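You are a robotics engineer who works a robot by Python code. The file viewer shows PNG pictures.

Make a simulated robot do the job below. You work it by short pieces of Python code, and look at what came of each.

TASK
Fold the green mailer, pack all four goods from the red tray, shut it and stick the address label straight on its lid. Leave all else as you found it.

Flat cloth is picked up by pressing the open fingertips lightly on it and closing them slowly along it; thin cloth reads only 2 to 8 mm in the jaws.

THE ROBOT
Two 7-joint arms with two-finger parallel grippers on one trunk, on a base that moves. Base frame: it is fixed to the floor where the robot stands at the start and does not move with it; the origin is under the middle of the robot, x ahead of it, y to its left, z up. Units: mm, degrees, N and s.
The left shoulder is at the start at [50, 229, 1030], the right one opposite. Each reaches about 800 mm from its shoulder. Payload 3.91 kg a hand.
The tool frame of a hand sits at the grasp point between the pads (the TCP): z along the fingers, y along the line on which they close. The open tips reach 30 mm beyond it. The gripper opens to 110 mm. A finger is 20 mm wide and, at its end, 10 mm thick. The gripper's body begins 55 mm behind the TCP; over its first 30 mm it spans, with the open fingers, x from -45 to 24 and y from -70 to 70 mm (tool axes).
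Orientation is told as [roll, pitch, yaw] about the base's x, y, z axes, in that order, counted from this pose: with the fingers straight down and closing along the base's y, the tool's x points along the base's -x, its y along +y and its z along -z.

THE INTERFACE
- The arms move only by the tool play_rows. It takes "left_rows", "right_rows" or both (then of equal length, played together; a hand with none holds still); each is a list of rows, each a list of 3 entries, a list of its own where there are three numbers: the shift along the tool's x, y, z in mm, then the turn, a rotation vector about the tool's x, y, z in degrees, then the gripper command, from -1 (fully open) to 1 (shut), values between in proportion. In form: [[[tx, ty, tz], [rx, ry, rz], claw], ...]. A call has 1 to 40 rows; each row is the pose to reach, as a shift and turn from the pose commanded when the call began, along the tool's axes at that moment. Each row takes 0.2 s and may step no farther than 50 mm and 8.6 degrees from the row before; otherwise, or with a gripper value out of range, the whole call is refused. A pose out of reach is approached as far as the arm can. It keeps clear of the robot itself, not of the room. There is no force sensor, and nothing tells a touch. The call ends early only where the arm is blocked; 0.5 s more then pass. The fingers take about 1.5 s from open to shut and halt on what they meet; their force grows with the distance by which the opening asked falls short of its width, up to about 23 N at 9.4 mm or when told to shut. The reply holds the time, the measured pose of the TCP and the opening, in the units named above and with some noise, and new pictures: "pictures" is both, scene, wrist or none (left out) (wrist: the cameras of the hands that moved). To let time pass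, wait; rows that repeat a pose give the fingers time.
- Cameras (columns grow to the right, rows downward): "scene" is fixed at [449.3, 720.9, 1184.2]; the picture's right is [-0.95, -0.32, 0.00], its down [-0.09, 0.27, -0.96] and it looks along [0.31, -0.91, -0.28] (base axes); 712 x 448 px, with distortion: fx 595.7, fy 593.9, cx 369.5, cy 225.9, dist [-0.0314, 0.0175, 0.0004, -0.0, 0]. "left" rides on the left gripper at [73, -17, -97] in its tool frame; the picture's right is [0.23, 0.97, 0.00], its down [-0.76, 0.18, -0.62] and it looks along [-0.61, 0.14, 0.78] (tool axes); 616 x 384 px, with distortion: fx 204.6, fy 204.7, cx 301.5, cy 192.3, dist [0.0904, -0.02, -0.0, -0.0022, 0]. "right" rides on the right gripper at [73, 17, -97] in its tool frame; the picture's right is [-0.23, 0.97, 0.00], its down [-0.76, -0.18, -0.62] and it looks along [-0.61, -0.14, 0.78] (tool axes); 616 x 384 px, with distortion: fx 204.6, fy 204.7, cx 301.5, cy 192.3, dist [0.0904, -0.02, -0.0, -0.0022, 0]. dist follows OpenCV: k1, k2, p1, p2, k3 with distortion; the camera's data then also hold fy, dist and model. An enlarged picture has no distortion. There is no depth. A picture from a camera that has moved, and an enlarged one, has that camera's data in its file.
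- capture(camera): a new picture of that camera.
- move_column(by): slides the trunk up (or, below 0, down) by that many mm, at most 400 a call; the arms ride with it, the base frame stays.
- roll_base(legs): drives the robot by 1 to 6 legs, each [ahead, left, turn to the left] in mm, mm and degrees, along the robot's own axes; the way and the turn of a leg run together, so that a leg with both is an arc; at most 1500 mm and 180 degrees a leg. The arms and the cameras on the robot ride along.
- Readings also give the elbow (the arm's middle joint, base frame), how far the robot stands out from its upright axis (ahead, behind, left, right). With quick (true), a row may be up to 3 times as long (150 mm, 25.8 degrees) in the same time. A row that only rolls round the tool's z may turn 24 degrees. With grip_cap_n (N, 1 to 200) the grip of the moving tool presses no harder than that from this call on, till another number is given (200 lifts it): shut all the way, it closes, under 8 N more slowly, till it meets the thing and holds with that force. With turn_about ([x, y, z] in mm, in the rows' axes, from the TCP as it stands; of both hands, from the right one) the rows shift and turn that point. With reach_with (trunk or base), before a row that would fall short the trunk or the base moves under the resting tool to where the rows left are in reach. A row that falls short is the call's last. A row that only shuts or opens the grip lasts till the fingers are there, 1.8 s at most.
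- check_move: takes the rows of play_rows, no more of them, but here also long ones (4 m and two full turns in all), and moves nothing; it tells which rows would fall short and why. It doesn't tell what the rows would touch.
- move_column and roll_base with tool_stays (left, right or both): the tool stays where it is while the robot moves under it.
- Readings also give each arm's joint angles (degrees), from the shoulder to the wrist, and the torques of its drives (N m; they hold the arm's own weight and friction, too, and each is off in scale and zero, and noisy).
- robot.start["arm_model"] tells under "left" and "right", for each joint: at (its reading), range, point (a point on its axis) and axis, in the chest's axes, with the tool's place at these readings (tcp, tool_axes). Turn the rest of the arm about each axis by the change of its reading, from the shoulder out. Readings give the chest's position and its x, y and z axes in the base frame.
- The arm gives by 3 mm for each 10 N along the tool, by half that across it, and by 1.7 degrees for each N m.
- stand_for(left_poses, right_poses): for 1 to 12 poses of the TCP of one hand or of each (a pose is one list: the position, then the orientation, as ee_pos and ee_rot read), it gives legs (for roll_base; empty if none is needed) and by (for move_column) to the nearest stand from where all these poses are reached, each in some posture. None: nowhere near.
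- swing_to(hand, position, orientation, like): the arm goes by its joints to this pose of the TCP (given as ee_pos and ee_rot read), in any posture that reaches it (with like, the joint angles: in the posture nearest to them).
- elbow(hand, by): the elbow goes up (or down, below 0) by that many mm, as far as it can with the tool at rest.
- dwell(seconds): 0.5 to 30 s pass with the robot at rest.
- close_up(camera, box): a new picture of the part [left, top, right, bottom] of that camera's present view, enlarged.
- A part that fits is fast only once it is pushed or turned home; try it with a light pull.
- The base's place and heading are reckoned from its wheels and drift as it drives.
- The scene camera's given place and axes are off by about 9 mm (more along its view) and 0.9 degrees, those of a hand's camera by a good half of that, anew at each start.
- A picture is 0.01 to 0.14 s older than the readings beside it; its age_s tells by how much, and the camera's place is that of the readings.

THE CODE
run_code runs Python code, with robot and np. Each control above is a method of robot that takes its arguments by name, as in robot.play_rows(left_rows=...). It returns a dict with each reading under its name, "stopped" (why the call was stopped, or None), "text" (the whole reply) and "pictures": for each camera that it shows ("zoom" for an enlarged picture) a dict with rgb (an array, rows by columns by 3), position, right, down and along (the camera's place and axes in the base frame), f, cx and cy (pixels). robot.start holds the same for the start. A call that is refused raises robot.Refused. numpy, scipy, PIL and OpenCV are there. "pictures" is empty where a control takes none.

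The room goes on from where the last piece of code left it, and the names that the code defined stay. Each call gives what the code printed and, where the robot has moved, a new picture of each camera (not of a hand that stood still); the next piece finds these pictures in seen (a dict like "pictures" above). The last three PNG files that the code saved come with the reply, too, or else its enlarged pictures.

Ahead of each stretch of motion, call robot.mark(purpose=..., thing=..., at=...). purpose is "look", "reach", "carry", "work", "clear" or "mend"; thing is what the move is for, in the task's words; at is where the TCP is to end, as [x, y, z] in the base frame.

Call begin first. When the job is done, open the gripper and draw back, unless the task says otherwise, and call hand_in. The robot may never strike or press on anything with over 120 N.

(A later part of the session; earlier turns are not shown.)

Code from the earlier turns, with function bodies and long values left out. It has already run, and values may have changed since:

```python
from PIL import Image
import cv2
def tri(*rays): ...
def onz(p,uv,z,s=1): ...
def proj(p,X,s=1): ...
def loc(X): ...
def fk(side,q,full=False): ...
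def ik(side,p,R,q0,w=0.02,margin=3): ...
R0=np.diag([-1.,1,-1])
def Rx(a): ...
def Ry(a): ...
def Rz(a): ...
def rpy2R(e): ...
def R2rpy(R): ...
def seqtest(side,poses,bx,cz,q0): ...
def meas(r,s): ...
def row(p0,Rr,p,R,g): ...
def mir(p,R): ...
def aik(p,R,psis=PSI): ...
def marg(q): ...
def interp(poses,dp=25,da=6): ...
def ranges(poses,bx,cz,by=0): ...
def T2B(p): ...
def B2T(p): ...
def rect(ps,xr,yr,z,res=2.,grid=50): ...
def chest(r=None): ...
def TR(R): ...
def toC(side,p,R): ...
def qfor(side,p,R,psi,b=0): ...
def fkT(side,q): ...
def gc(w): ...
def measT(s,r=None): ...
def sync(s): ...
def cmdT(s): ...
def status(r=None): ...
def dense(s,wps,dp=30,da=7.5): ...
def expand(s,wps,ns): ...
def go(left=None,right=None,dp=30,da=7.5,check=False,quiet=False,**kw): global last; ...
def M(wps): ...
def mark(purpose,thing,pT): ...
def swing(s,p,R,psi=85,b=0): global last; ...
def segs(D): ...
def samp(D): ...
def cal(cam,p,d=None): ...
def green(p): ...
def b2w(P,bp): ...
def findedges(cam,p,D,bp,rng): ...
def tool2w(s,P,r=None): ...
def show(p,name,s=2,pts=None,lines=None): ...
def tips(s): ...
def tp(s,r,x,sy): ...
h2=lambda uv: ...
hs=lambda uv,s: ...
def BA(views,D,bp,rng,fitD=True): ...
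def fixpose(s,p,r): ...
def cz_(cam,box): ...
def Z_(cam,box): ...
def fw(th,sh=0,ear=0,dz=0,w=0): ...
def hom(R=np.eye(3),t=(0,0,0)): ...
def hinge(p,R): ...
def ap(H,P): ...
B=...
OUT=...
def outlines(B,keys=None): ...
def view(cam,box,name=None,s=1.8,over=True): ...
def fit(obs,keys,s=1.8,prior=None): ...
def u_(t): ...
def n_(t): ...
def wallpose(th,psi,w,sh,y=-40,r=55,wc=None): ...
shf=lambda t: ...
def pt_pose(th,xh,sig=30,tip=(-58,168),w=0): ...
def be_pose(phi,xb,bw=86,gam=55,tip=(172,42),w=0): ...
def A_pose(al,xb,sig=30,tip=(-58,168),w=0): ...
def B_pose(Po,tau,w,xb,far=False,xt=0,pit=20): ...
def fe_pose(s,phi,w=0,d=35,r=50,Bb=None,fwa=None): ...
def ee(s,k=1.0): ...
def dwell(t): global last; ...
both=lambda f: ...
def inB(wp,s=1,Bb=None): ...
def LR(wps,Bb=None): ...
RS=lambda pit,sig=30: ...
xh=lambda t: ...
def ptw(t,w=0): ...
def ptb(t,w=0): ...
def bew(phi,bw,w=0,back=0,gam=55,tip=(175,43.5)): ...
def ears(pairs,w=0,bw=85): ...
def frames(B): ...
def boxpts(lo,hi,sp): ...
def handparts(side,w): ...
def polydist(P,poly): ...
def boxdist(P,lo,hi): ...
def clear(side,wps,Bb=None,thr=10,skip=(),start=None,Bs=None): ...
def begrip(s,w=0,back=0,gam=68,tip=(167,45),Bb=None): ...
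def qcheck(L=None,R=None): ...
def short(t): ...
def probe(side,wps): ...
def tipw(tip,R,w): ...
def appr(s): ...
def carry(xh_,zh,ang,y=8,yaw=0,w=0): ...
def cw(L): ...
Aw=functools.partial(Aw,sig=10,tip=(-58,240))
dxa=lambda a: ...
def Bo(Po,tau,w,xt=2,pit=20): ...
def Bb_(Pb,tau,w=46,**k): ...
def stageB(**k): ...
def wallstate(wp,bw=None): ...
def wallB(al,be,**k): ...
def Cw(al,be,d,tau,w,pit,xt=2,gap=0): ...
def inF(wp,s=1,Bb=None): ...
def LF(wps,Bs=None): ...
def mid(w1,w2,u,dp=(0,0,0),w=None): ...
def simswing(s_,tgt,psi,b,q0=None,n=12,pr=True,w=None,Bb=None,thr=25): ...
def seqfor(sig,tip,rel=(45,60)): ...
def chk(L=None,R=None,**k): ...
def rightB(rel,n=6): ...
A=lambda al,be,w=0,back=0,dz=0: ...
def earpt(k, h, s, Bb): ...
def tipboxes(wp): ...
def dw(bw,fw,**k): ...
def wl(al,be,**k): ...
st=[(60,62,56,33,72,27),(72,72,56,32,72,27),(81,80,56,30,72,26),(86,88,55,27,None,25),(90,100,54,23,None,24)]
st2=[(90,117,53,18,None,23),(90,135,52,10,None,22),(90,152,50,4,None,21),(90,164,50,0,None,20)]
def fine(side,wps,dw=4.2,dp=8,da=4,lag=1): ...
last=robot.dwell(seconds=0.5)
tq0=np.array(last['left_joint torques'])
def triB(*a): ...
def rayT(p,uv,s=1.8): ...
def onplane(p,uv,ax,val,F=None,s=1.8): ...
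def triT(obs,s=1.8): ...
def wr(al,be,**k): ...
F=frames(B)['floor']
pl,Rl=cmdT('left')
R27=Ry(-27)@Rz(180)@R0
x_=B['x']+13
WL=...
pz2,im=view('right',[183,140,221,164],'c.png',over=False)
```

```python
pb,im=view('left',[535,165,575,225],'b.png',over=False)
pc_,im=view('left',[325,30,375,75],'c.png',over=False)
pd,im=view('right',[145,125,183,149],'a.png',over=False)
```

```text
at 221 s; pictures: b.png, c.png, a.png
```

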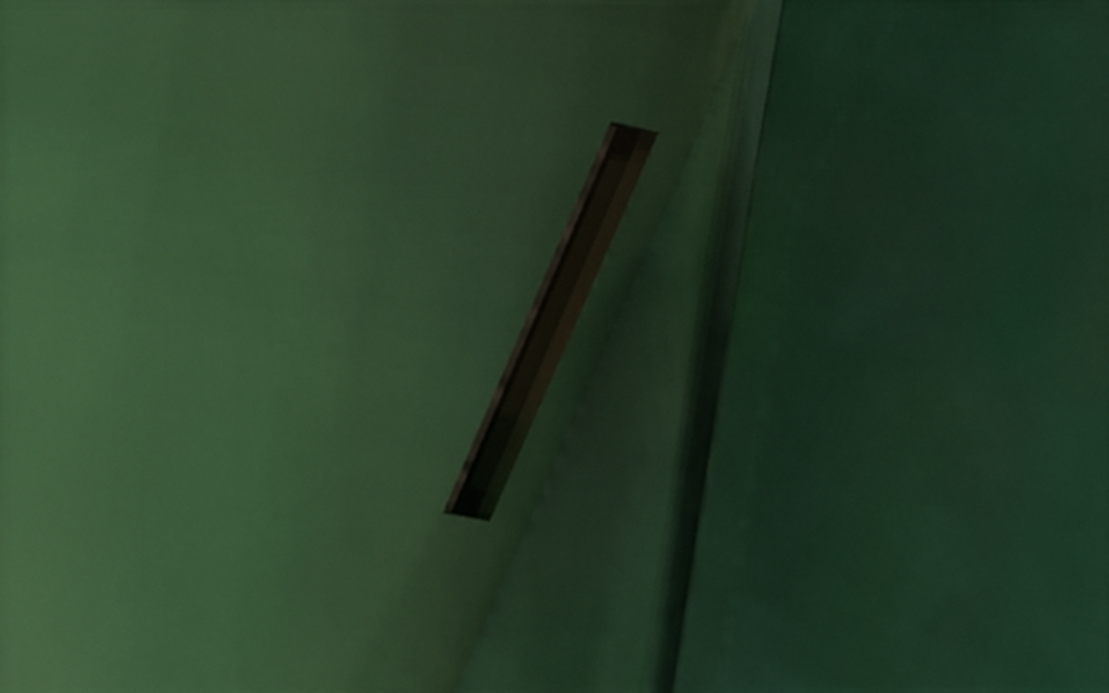

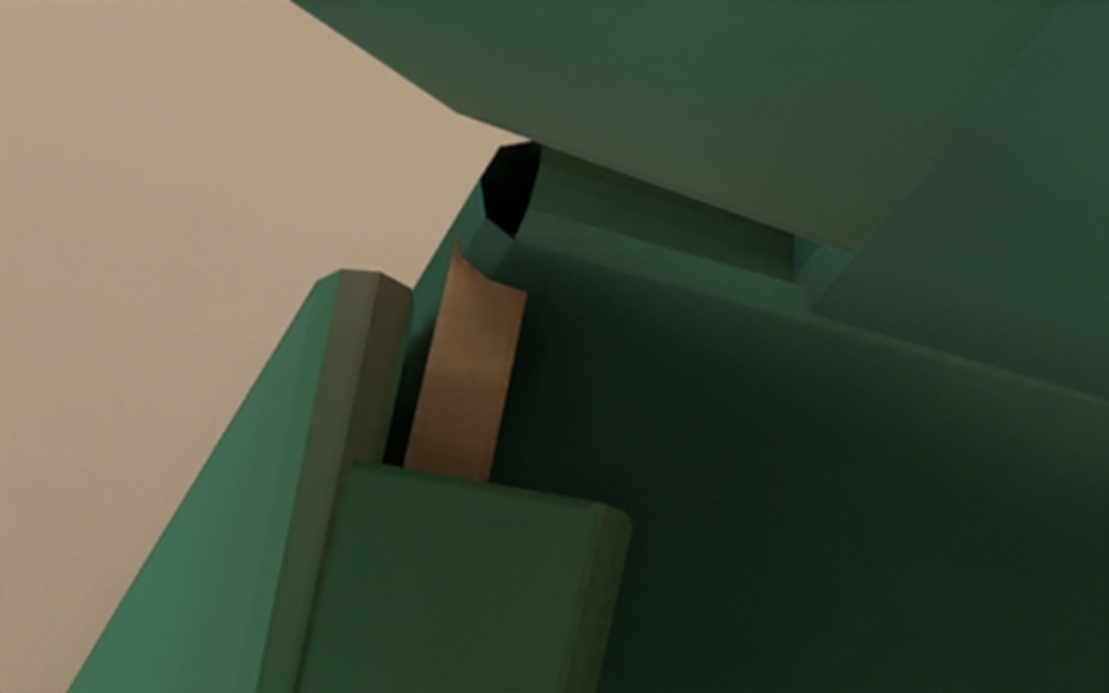

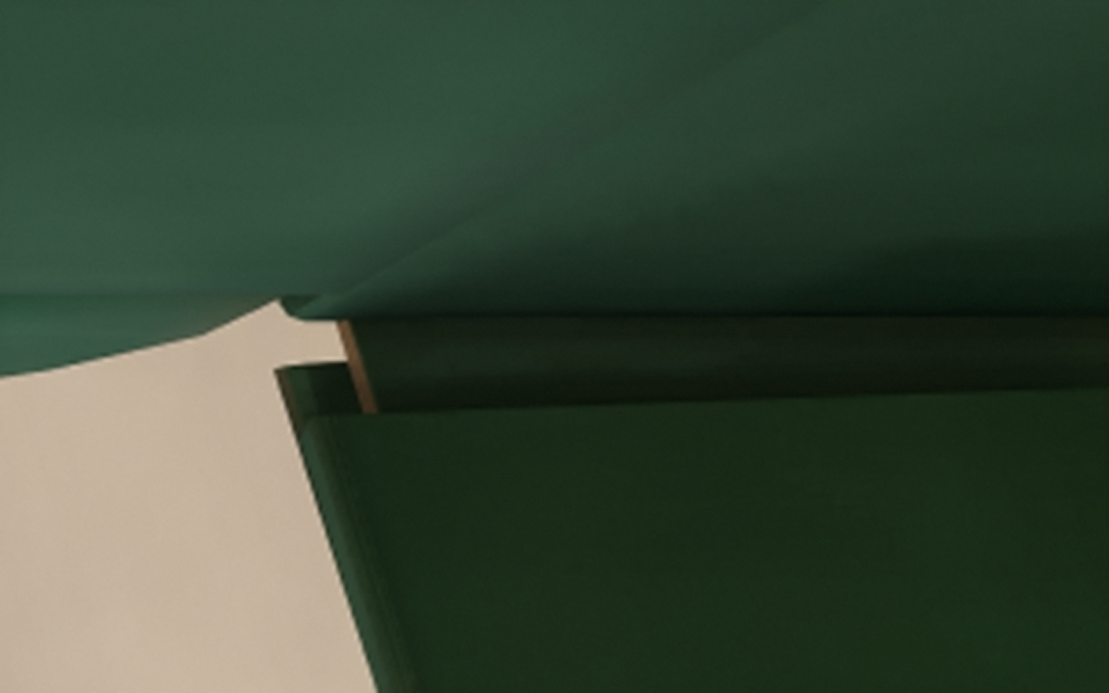

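```python
F=frames(B)['floor']
for uv in((612,123),(658,132),(492,520),(443,513)): print(onplane(pb,uv,2,3,F).round(2))
def enh(p,name,g=3.2,s=1.8):
    im=cv2.GaussianBlur(p['rgb'].astype(np.float32),(0,0),1.0);im=np.clip(255*(im*g/255)**0.8,0,255).astype(np.uint8)
    Image.fromarray(cv2.resize(im,None,fx=s,fy=s,interpolation=cv2.INTER_CUBIC)).save(name)
acc=[Z_('left',[548,172,580,192]) for i in range(4)];pe=dict(acc[0]);pe['rgb']=np.mean([a['rgb'] for a in acc],0);enh(pe,'a.png')
acc=[Z_('right',[194,143,214,156]) for i in range(4)];pf=dict(acc[0]);pf['rgb']=np.mean([a['rgb'] for a in acc],0);enh(pf,'b.png')
acc=[Z_('right',[286,78,310,93]) for i in range(2)];pg=dict(acc[0]);pg['rgb']=np.mean([a['rgb'] for a in acc],0);enh(pg,'c.png',g=1.6)
```

```text
[  58.  -111.1    3. ]
[  58.  -115.5    3. ]
[  26.3 -116.     3. ]
[  26.1 -111.3    3. ]
at 221 s; pictures: a.png, b.png, c.png
```

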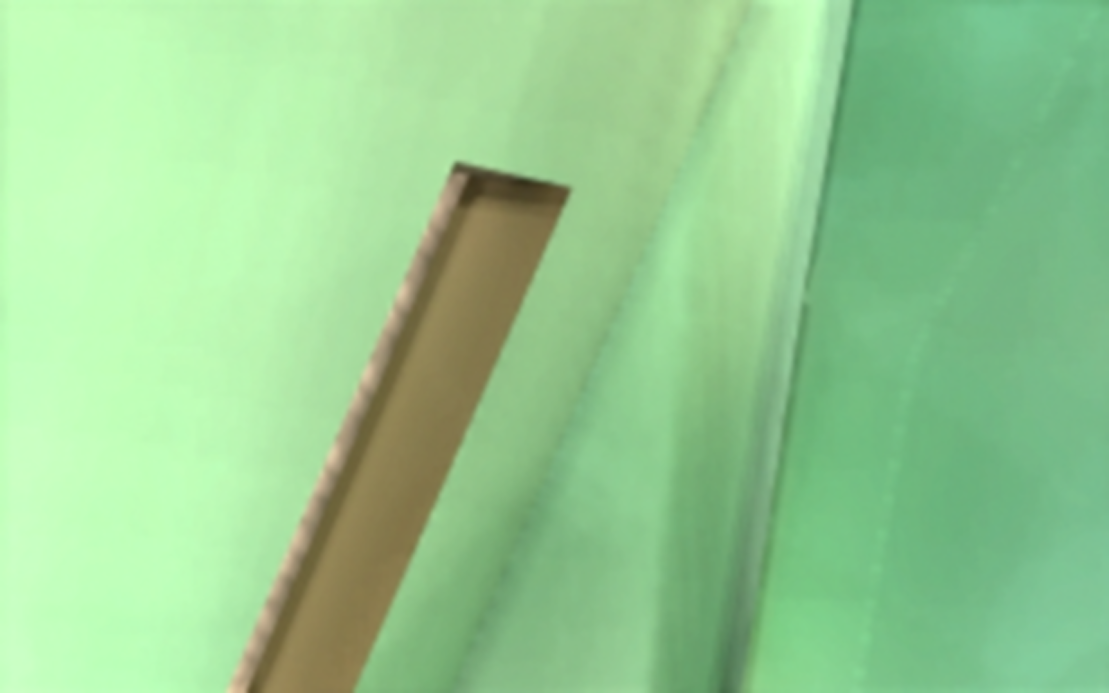

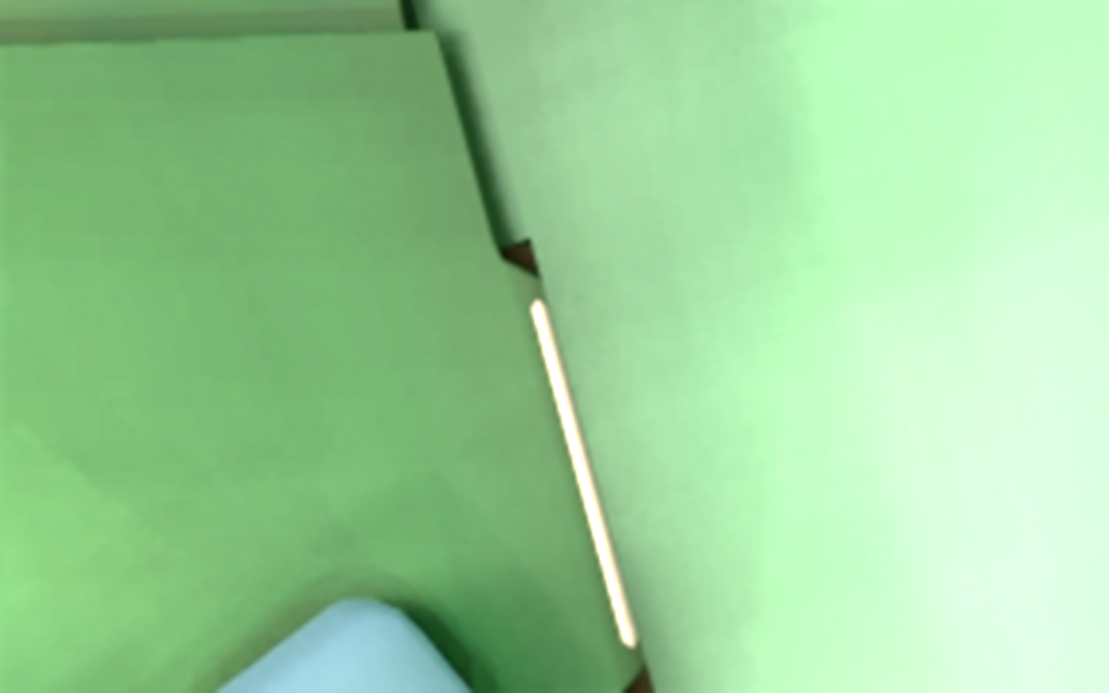

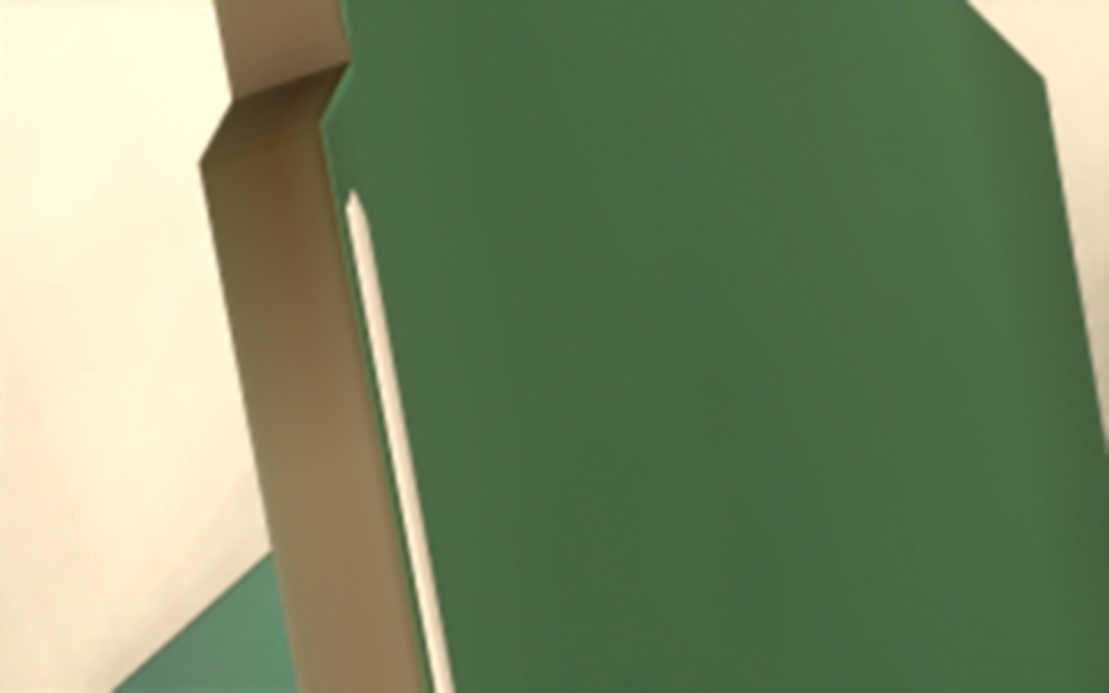

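```python
pl,Rl=cmdT('left');piv=np.array([0,120.7,78.]);Q=Rx(12)
p0=np.array([pl[0],120.7,46.]);pr=piv+Q@(p0-piv)
WL=[(np.array([pl[0],120.7,44.]),Rl,36,2),(pr,Q@Rl,36,3),(pr+[0,0,-9],Q@Rl,36,2),(pr+[0,0,-17],Q@Rl,36,2),(pr+[0,0,-17],Q@Rl,36,1)]
clear('left',WL[:2],thr=8,start=(p0,Rl,36))
go(WL,None);print(np.array(last['left_joint torques'])-tq0)
pz2,im=view('right',[183,140,221,164],'c.png',over=False)
pz3,im=view('right',[140,120,240,235],'b.png',over=False)
p4,im3=view('scene',[335,235,385,275],'a.png',over=False)
```

```text
left clear: {('body', 'feL'): (5.7, 1.0), ('body', 'oL'): (2.6, 1.0), ('body', 's1L'): (0.8, 1.0), ('body', 's2L'): (2.3, 1.0), ('f+', 's2L'): (0.0, 1.83), ('f+', 'floor'): (7.3, 2.0), ('f+', 'beL'): (1.7, 2.0), ('f+', 'oL'): (4.7, 2.0)}
NOTE ["left joints allow a turn about the tool's z of: [250.0, -110.0]"]
left T [  1.9 124.8  42.2] err [-1.8 -2.5 12.5] rot [-0.5  1.9  0.2] gap 36.1 q [  86.   12. -123.   66. -112.   55.   68.]
right T [ -20.2 -239.   124.8] err [-2.1  0.8  0.9] rot [-0.2 -0.4  0.3] gap 72.3 q [ 75.  53. -92.  83. -79.  35.  27.]
t 223.0 chest [-607.2    5.9  402.3] stopped None
[-12.2   1.6  -5.9   1.4   0.1   0.3   0.1]
at 223 s; pictures: scene, left, c.png, b.png, a.png
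```

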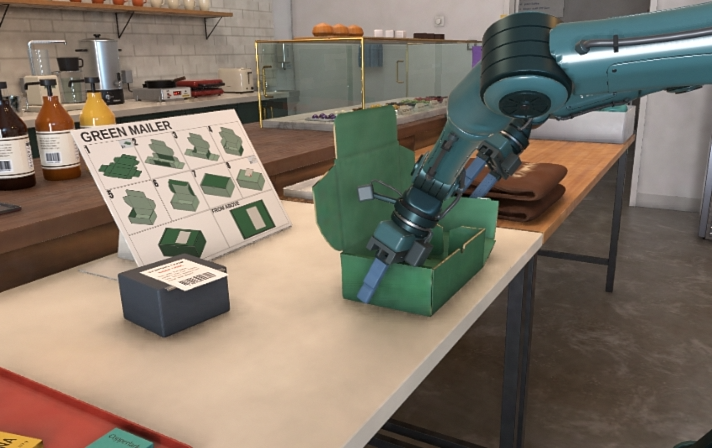

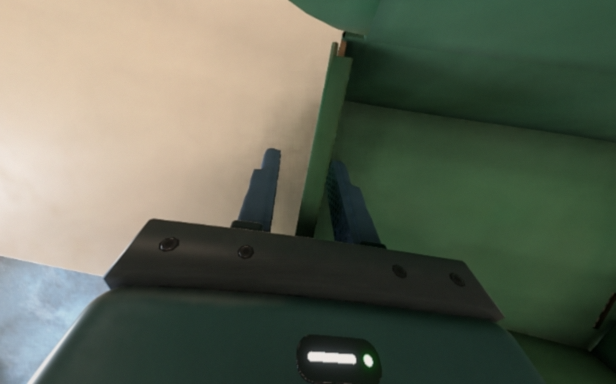

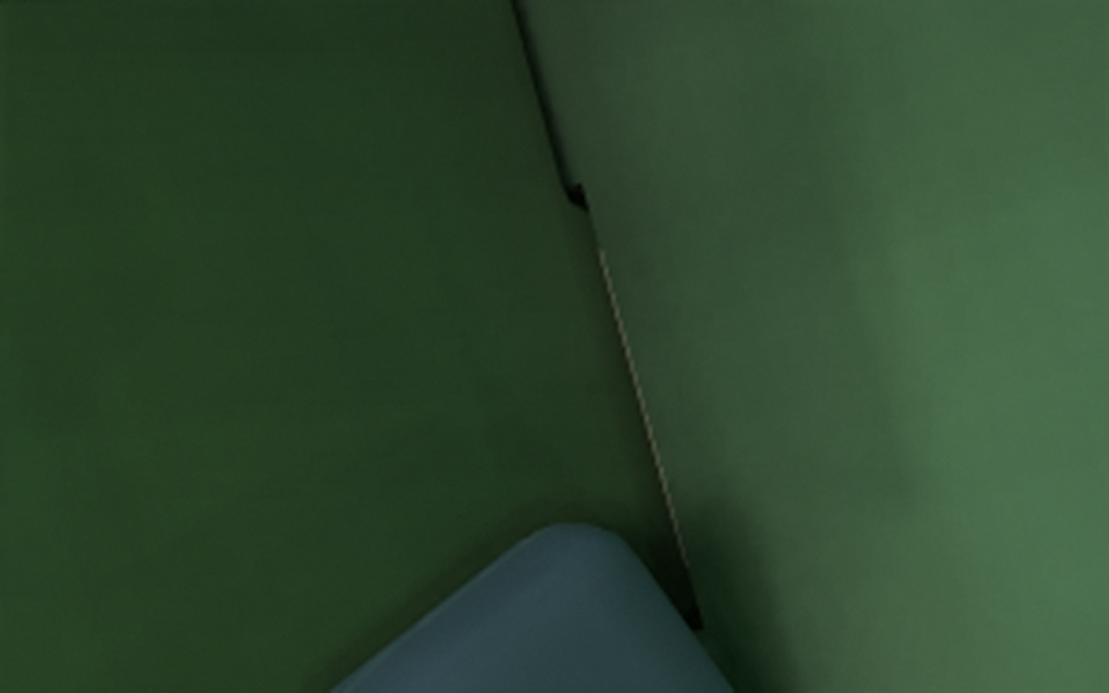

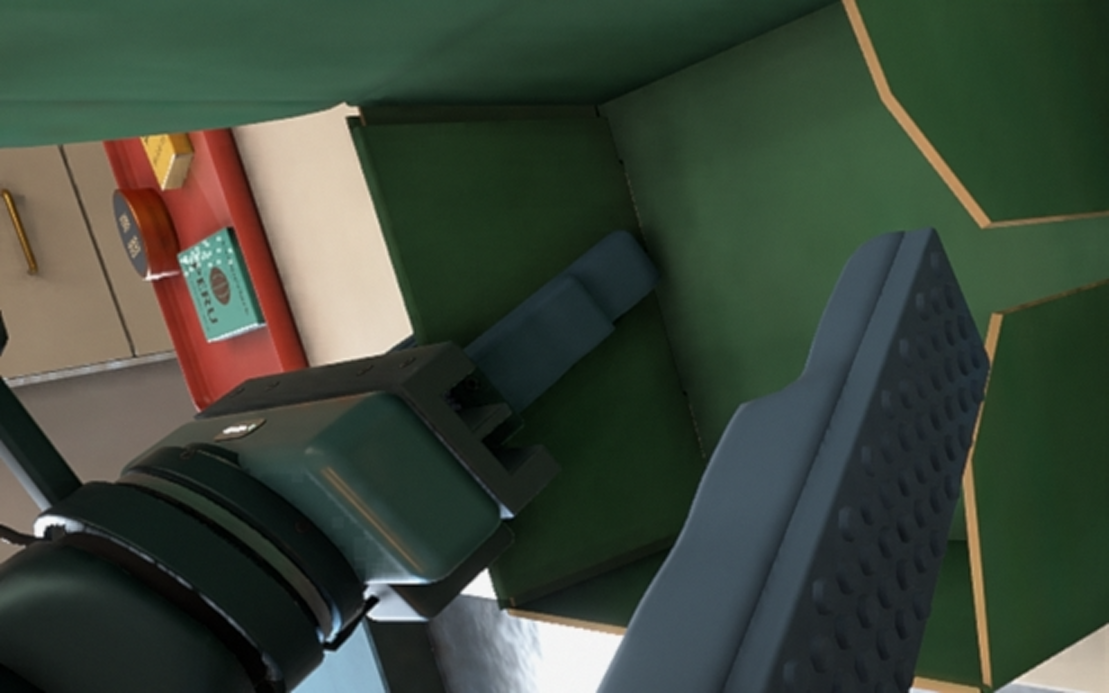

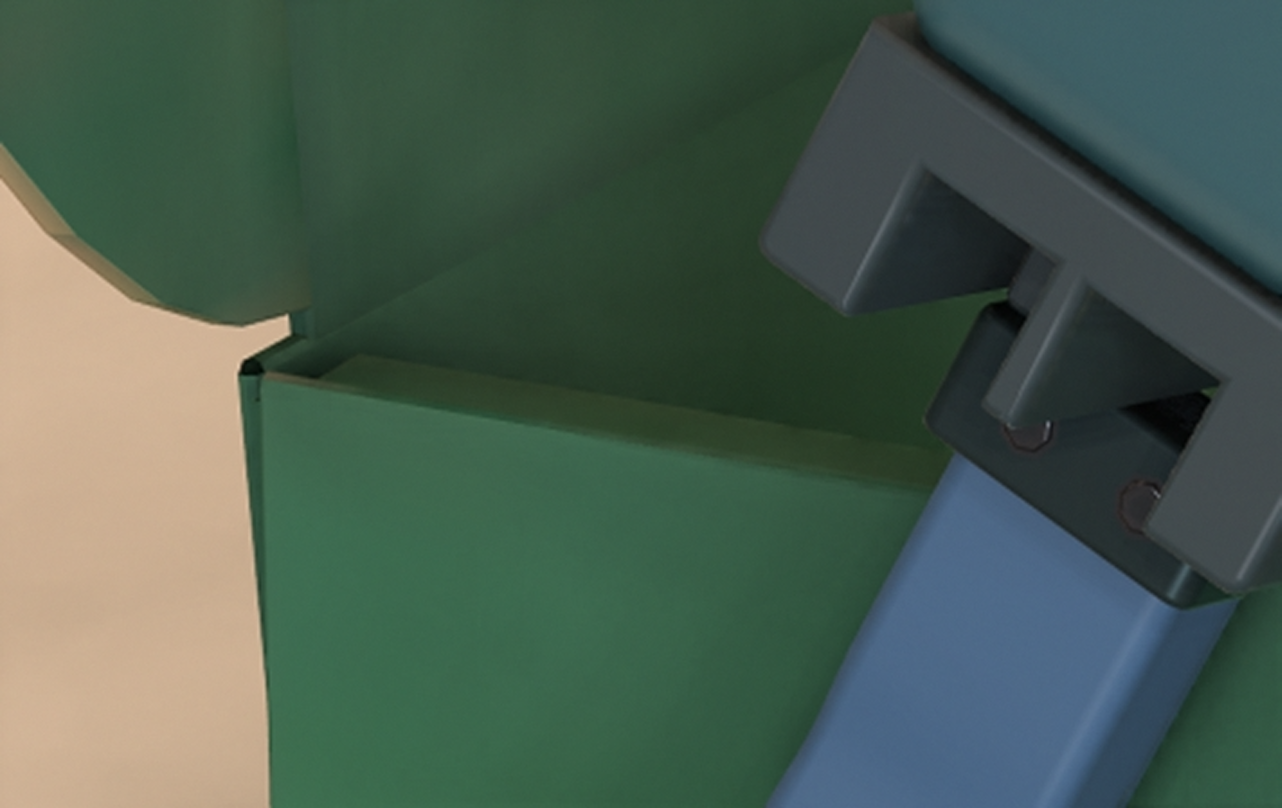

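```python
B.update(x=-9.5,y=2.5,s1R=23,s2R=23,oR=22.5)
P_=lambda al,be,w=0,back=0: inB(Aw(al,be,w=w,back=back,sig=63,tip=(2,250)),-1)
hl=(np.array([-6,B['y']+117.5,58.]),R27,36)
WL=[(cmdT('left')[0]+[0,0,22],cmdT('left')[1],36),hl,hl[:2]+(6,)]
g=P_(22.5,46,w=40)
WR=[mid(cmdT('right')+(72,),g,0.5,w=40),g,g[:2]+(0,)]
for w in WR: print(w[0].round(0))
clear('right',WR[:2],thr=15)
lift=[P_(32,47),P_(44,49),P_(58,52)]
for w,q in zip(lift,((32,47),(44,49),(58,52))): clear('right',[w[:2]+(3,)],Bs=[wr(*q)],thr=15,start=w[:2]+(3,),skip=[('f+','s2R'),('f-','s2R')])
t=qcheck(WL+[WL[-1]]*3,WR+lift);print(t[:300])
assert 'every row' in t
mark('mend','right side wall of the green mailer, held down by the ears',lift[-1][0])
go(WL,WR,dp=15,da=5)
pz2,im=view('right',[0,0,616,384],'c.png')
```

```text
[ -20. -229.  114.]
[ -21. -219.  105.]
[ -21. -219.  105.]
right clear: {('f-', 's2R'): (13.8, 1.0)}
right clear: {}
right clear: {}
right clear: {}
every row is in reach
NOTE ["left joints allow a turn about the tool's z of: [250.0, -140.0]", "right joints allow a turn about the tool's z of: [130.0, -220.0]"]
left T [ -7.1 121.9  58.2] err [-1.1  1.9  0.2] rot [-0.1  0.3  0.2] gap 9.4 q [  88.   20. -120.   76. -114.   48.   74.]
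right T [ -21.2 -218.3  104.2] err [-0.   0.8 -0.5] rot [-0.2  0.   0.2] gap 2.4 q [  79.   48. -100.   86.  -99.   38.   46.]
t 226.5 chest [-604.4    6.6  402. ] stopped None
at 226 s; pictures: scene, right, left, c.png
```

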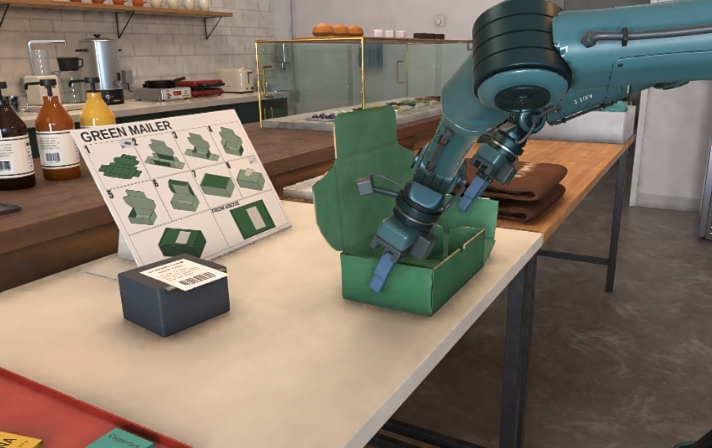

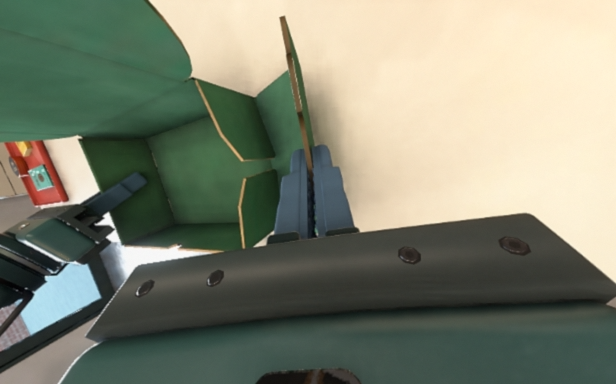

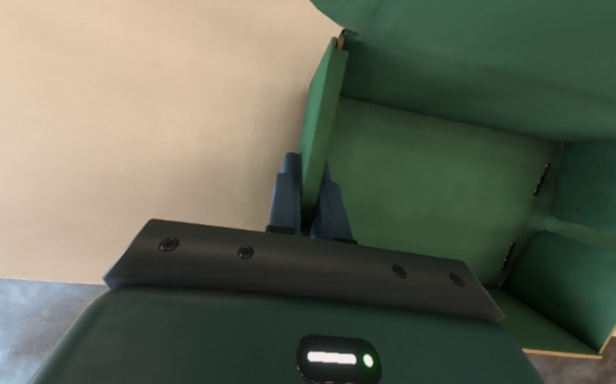

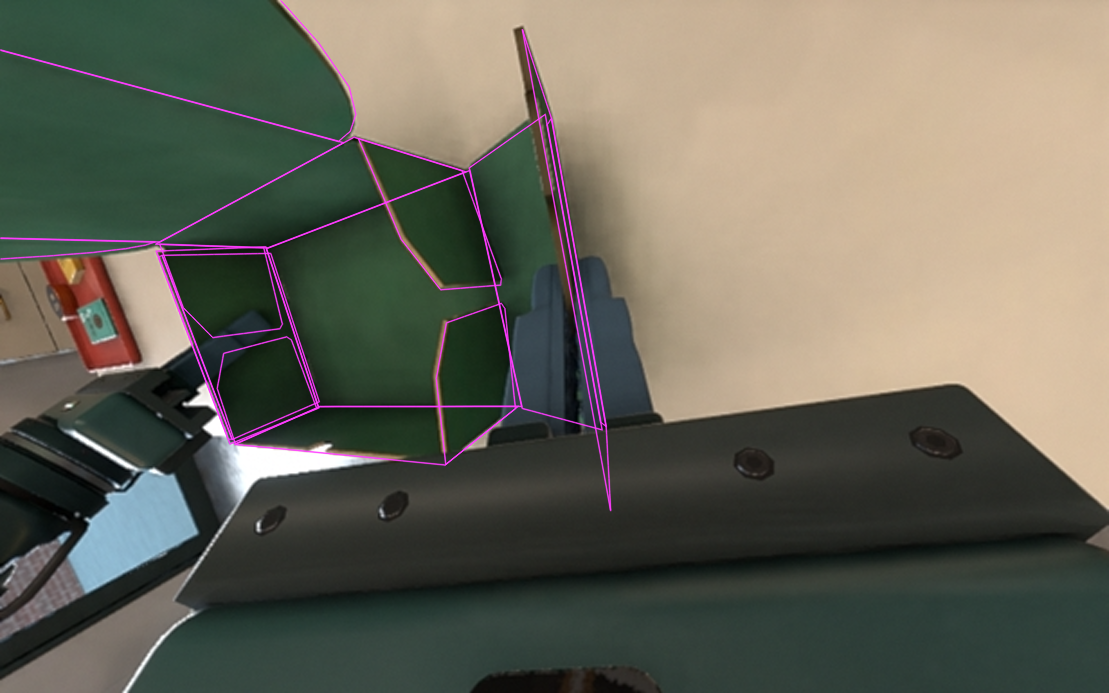

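```python
go(None,lift,dp=9,da=4)
B.update(oR=58,s1R=26,s2R=26,beR=89,feR=89)
pz2,im=view('right',[0,0,616,384],'c.png')
p3,im3=view('scene',[290,100,550,330],'a.png')
pz3,im=view('right',[90,150,190,290],'b.png',over=False)
```

```text
NOTE ["right joints allow a turn about the tool's z of: [130.0, -240.0]"]
left T [ -7.1 121.6  58.3] err [-1.1  1.6  0.3] rot [-0.1  0.3  0.2] gap 9.4 q [  88.   20. -120.   76. -114.   48.   74.]
right T [ -21.4 -133.1  143. ] err [-0.2 -0.7  0.7] rot [-0.3  0.1  0. ] gap 2.4 q [  91.   20. -110.   83. -121.   77.   66.]
t 229.4 chest [-604.4    6.5  402. ] stopped None
at 229 s; pictures: scene, right, c.png, a.png, b.png
```

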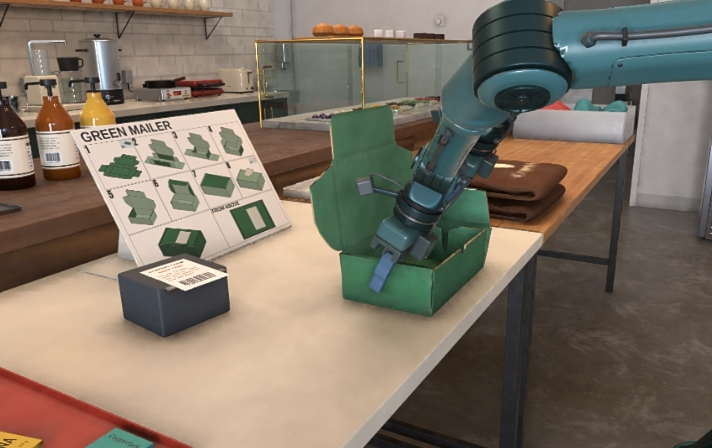

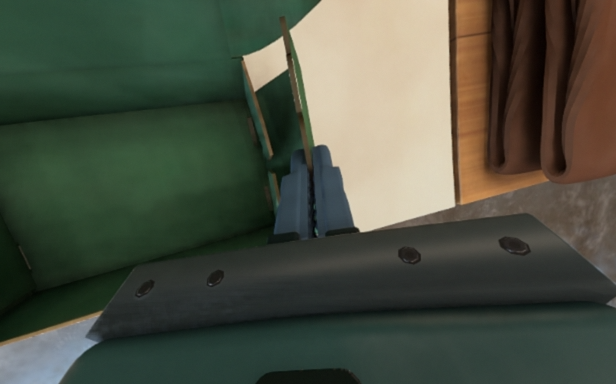

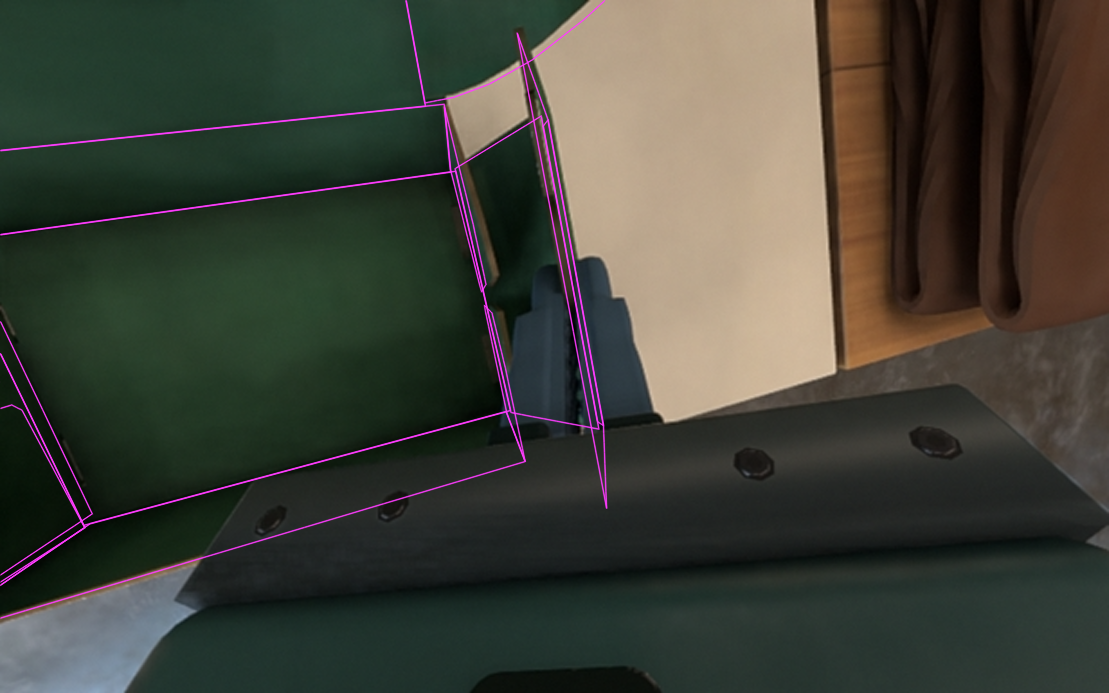

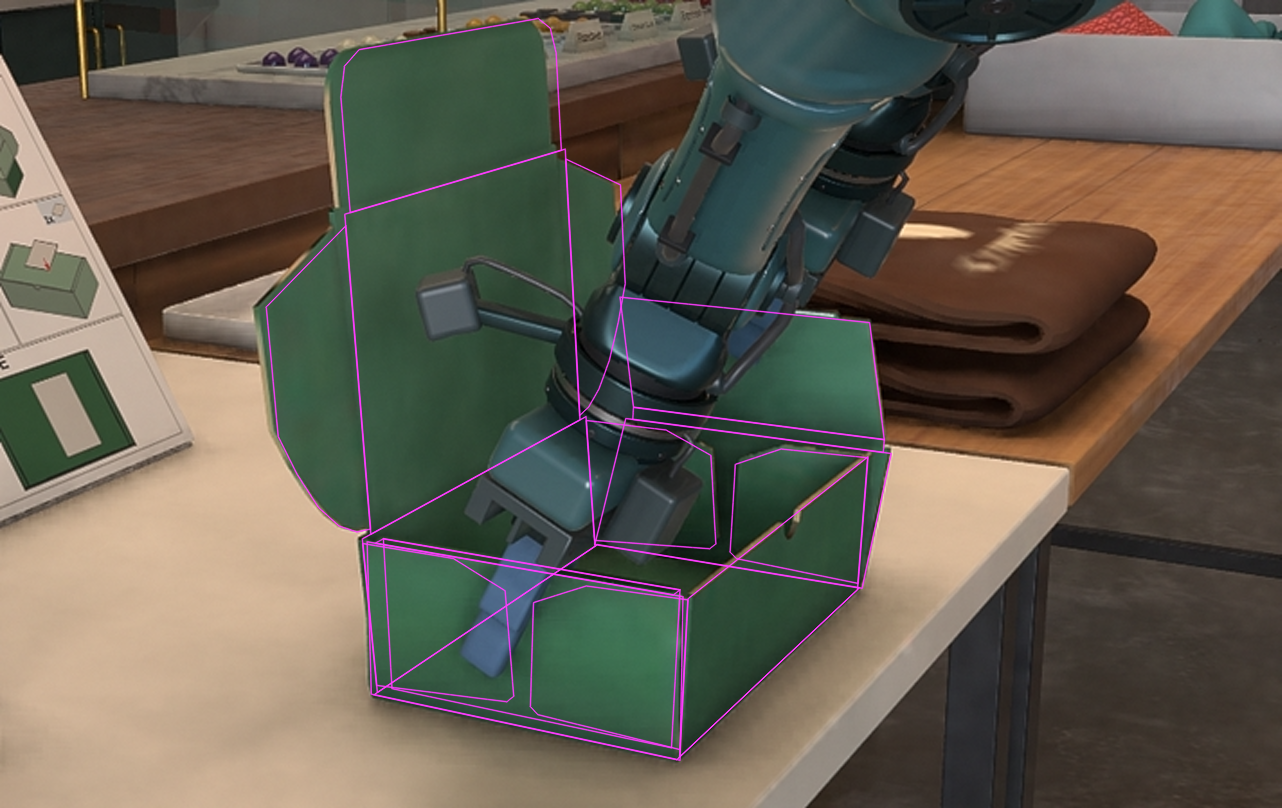

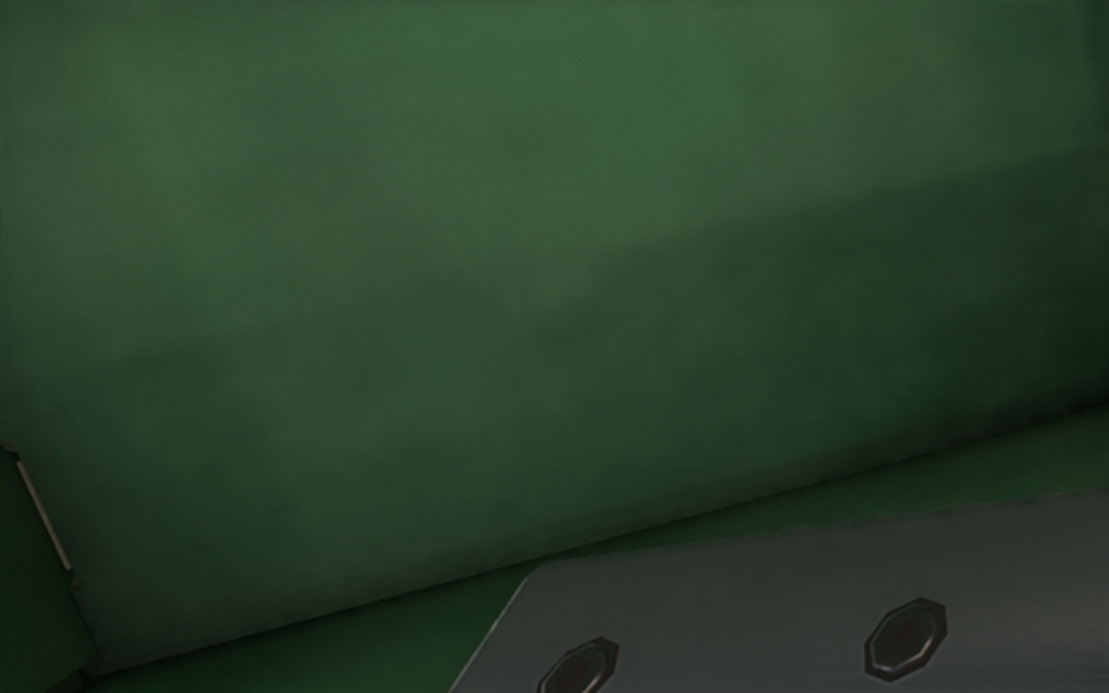

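```python
B.update(beR=85,feR=85,bw=84,fw=86,y=3.5)
r4=inB(Cw(46,50,56,33,72,27,gap=24),-1)
a1=P_(52,51,w=34);a2=P_(50,51,w=34,back=44)
WR=[a1,a2,(np.array([-30,-196,192.]),mid(a2,r4,0.4)[1],56),(np.array([-26,-238,168.]),mid(a2,r4,0.8)[1],72),r4]
for w in WR: print(w[0].round(0))
ok=True
for al,be in((53,52),(44,50)):
    r=clear('right',WR[1:],thr=15,Bb=wr(al,be),start=a1)
    r=clear('right',WR[2:],thr=15,Bb=wr(al,be),start=a2);ok&=all(v[0]>6 for v in r.values())
c0=[inB(Cw(50,51,56,33,72,27),-1)];c1=[inB(Cw(*a),-1) for a in st];c2=[inB(Cw(*a),-1) for a in st2]
t=qcheck(None,WR+c0+c1+c2);print(t[:200])
if ok and 'every row' in t:
    mark('reach','right inner wall of the green mailer, near its free edge',r4[0])
    go(None,WR,dp=22,da=6)
    B.update(oR=48,s1R=25,s2R=25)
    p2,im=view('right',[0,0,616,384],'b.png')
    pz2,im=view('right',[140,120,240,235],'c.png',over=False)
```

```text
[ -21. -147.  140.]
[ -41. -145.  178.]
[ -30. -196.  192.]
[ -26. -238.  168.]
[ -21. -245.  120.]
right clear: {('f-', 's2R'): (8.1, 0.8)}
right clear: {('f-', 's2R'): (11.4, 0.33)}
right clear: {('f+', 's2R'): (0.0, 0.1)}
right clear: {}
every row is in reach
NOTE ["right joints allow a turn about the tool's z of: [190.0, -200.0]"]
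left T [ -7.1 121.6  58.2] err [-1.1  1.6  0.2] rot [-0.1  0.2  0.2] gap 9.4 q [  88.   20. -120.   76. -114.   48.   74.]
right T [ -21.8 -246.4  122.1] err [-0.6 -1.2  1.6] rot [-0.3 -0.4  0.2] gap 72.2 q [ 74.  54. -91.  84. -79.  36.  26.]
t 232.5 chest [-604.6    6.5  400.5] stopped None
at 232 s; pictures: scene, right, b.png, c.png
```

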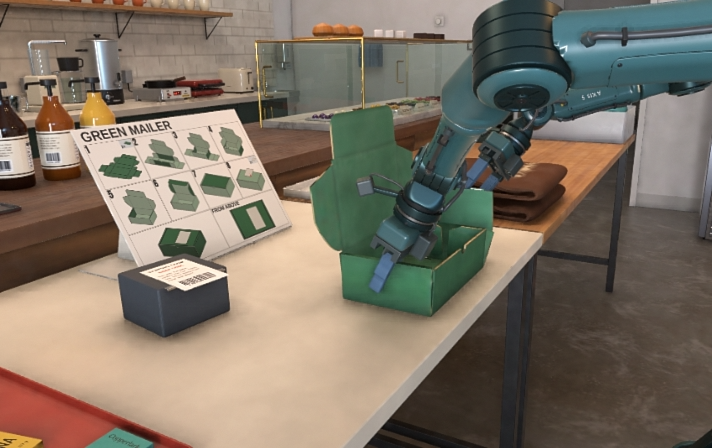

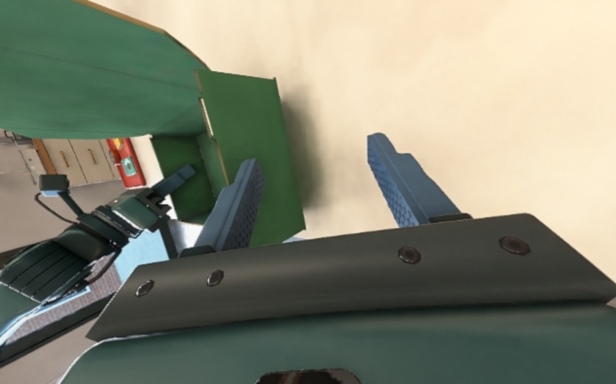

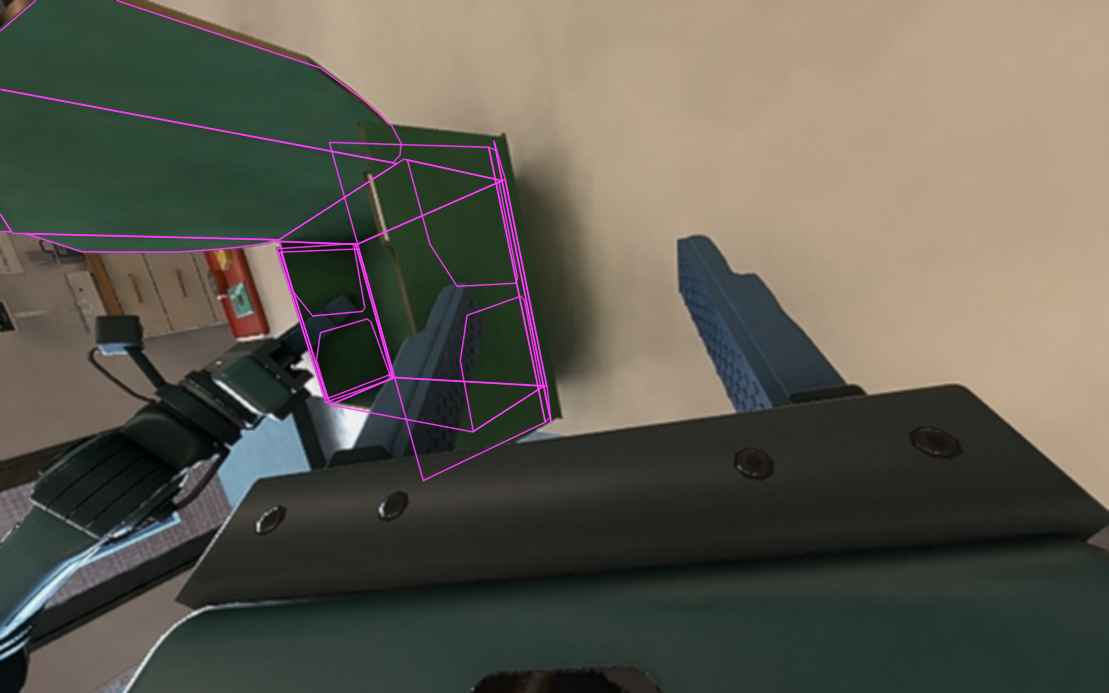

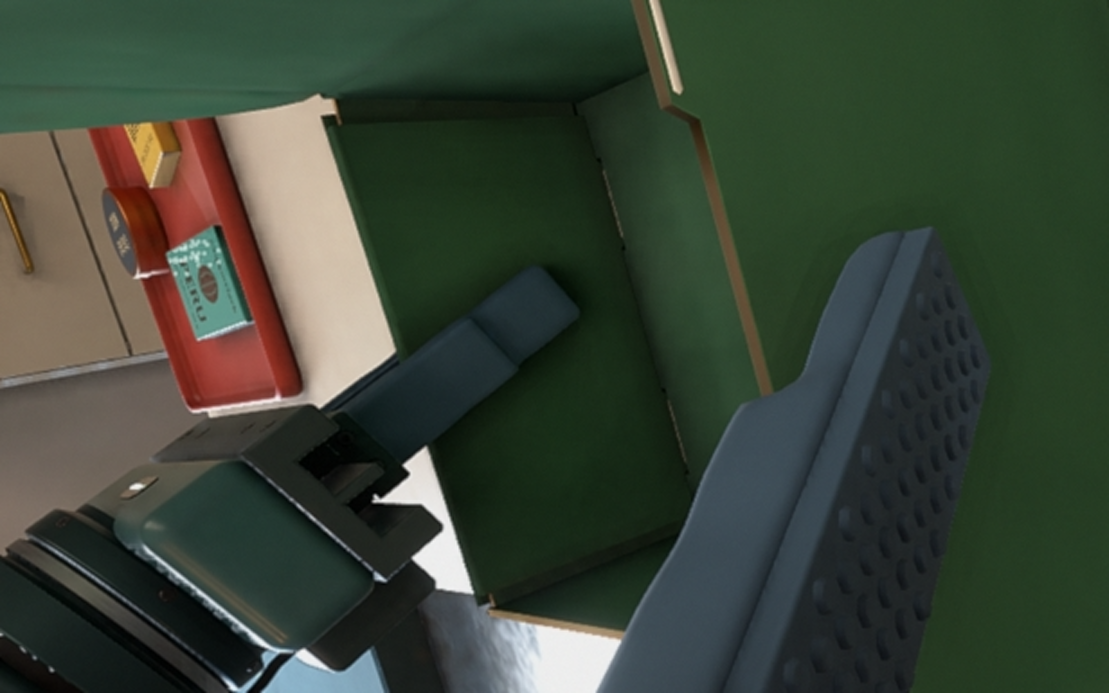

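```python
B.update(y=4.0)
c0=[inB(Cw(45,48,56,33,72,27),-1)];c1=[inB(Cw(*a),-1) for a in st]
mark('work','fold the right side wall of the green mailer over the ears',inB(Cw(*st2[-1]),-1)[0])
go(None,c0+c1,dp=14,da=4)
B.update(oR=90,s1R=50,s2R=50,feR=90,beR=90)
p2,im=view('right',[60,0,490,280],'b.png')
p,im=view('left',[330,100,616,330],'c.png')
```

```text
NOTE ["right joints allow a turn about the tool's z of: [120.0, -230.0]"]
left T [ -7.3 121.9  58.2] err [-1.3  1.9  0.2] rot [-0.   0.2  0.1] gap 9.4 q [  88.   20. -121.   76. -114.   48.   74.]
right T [ -19.8 -100.3   88.3] err [-0.1 -0.9  0.2] rot [-0.2 -0.2  0.2] gap 66.3 q [  78.   33. -101.   82. -106.   40.   60.]
t 236.3 chest [-605.     5.3  399. ] stopped None
at 236 s; pictures: scene, right, b.png, c.png
```

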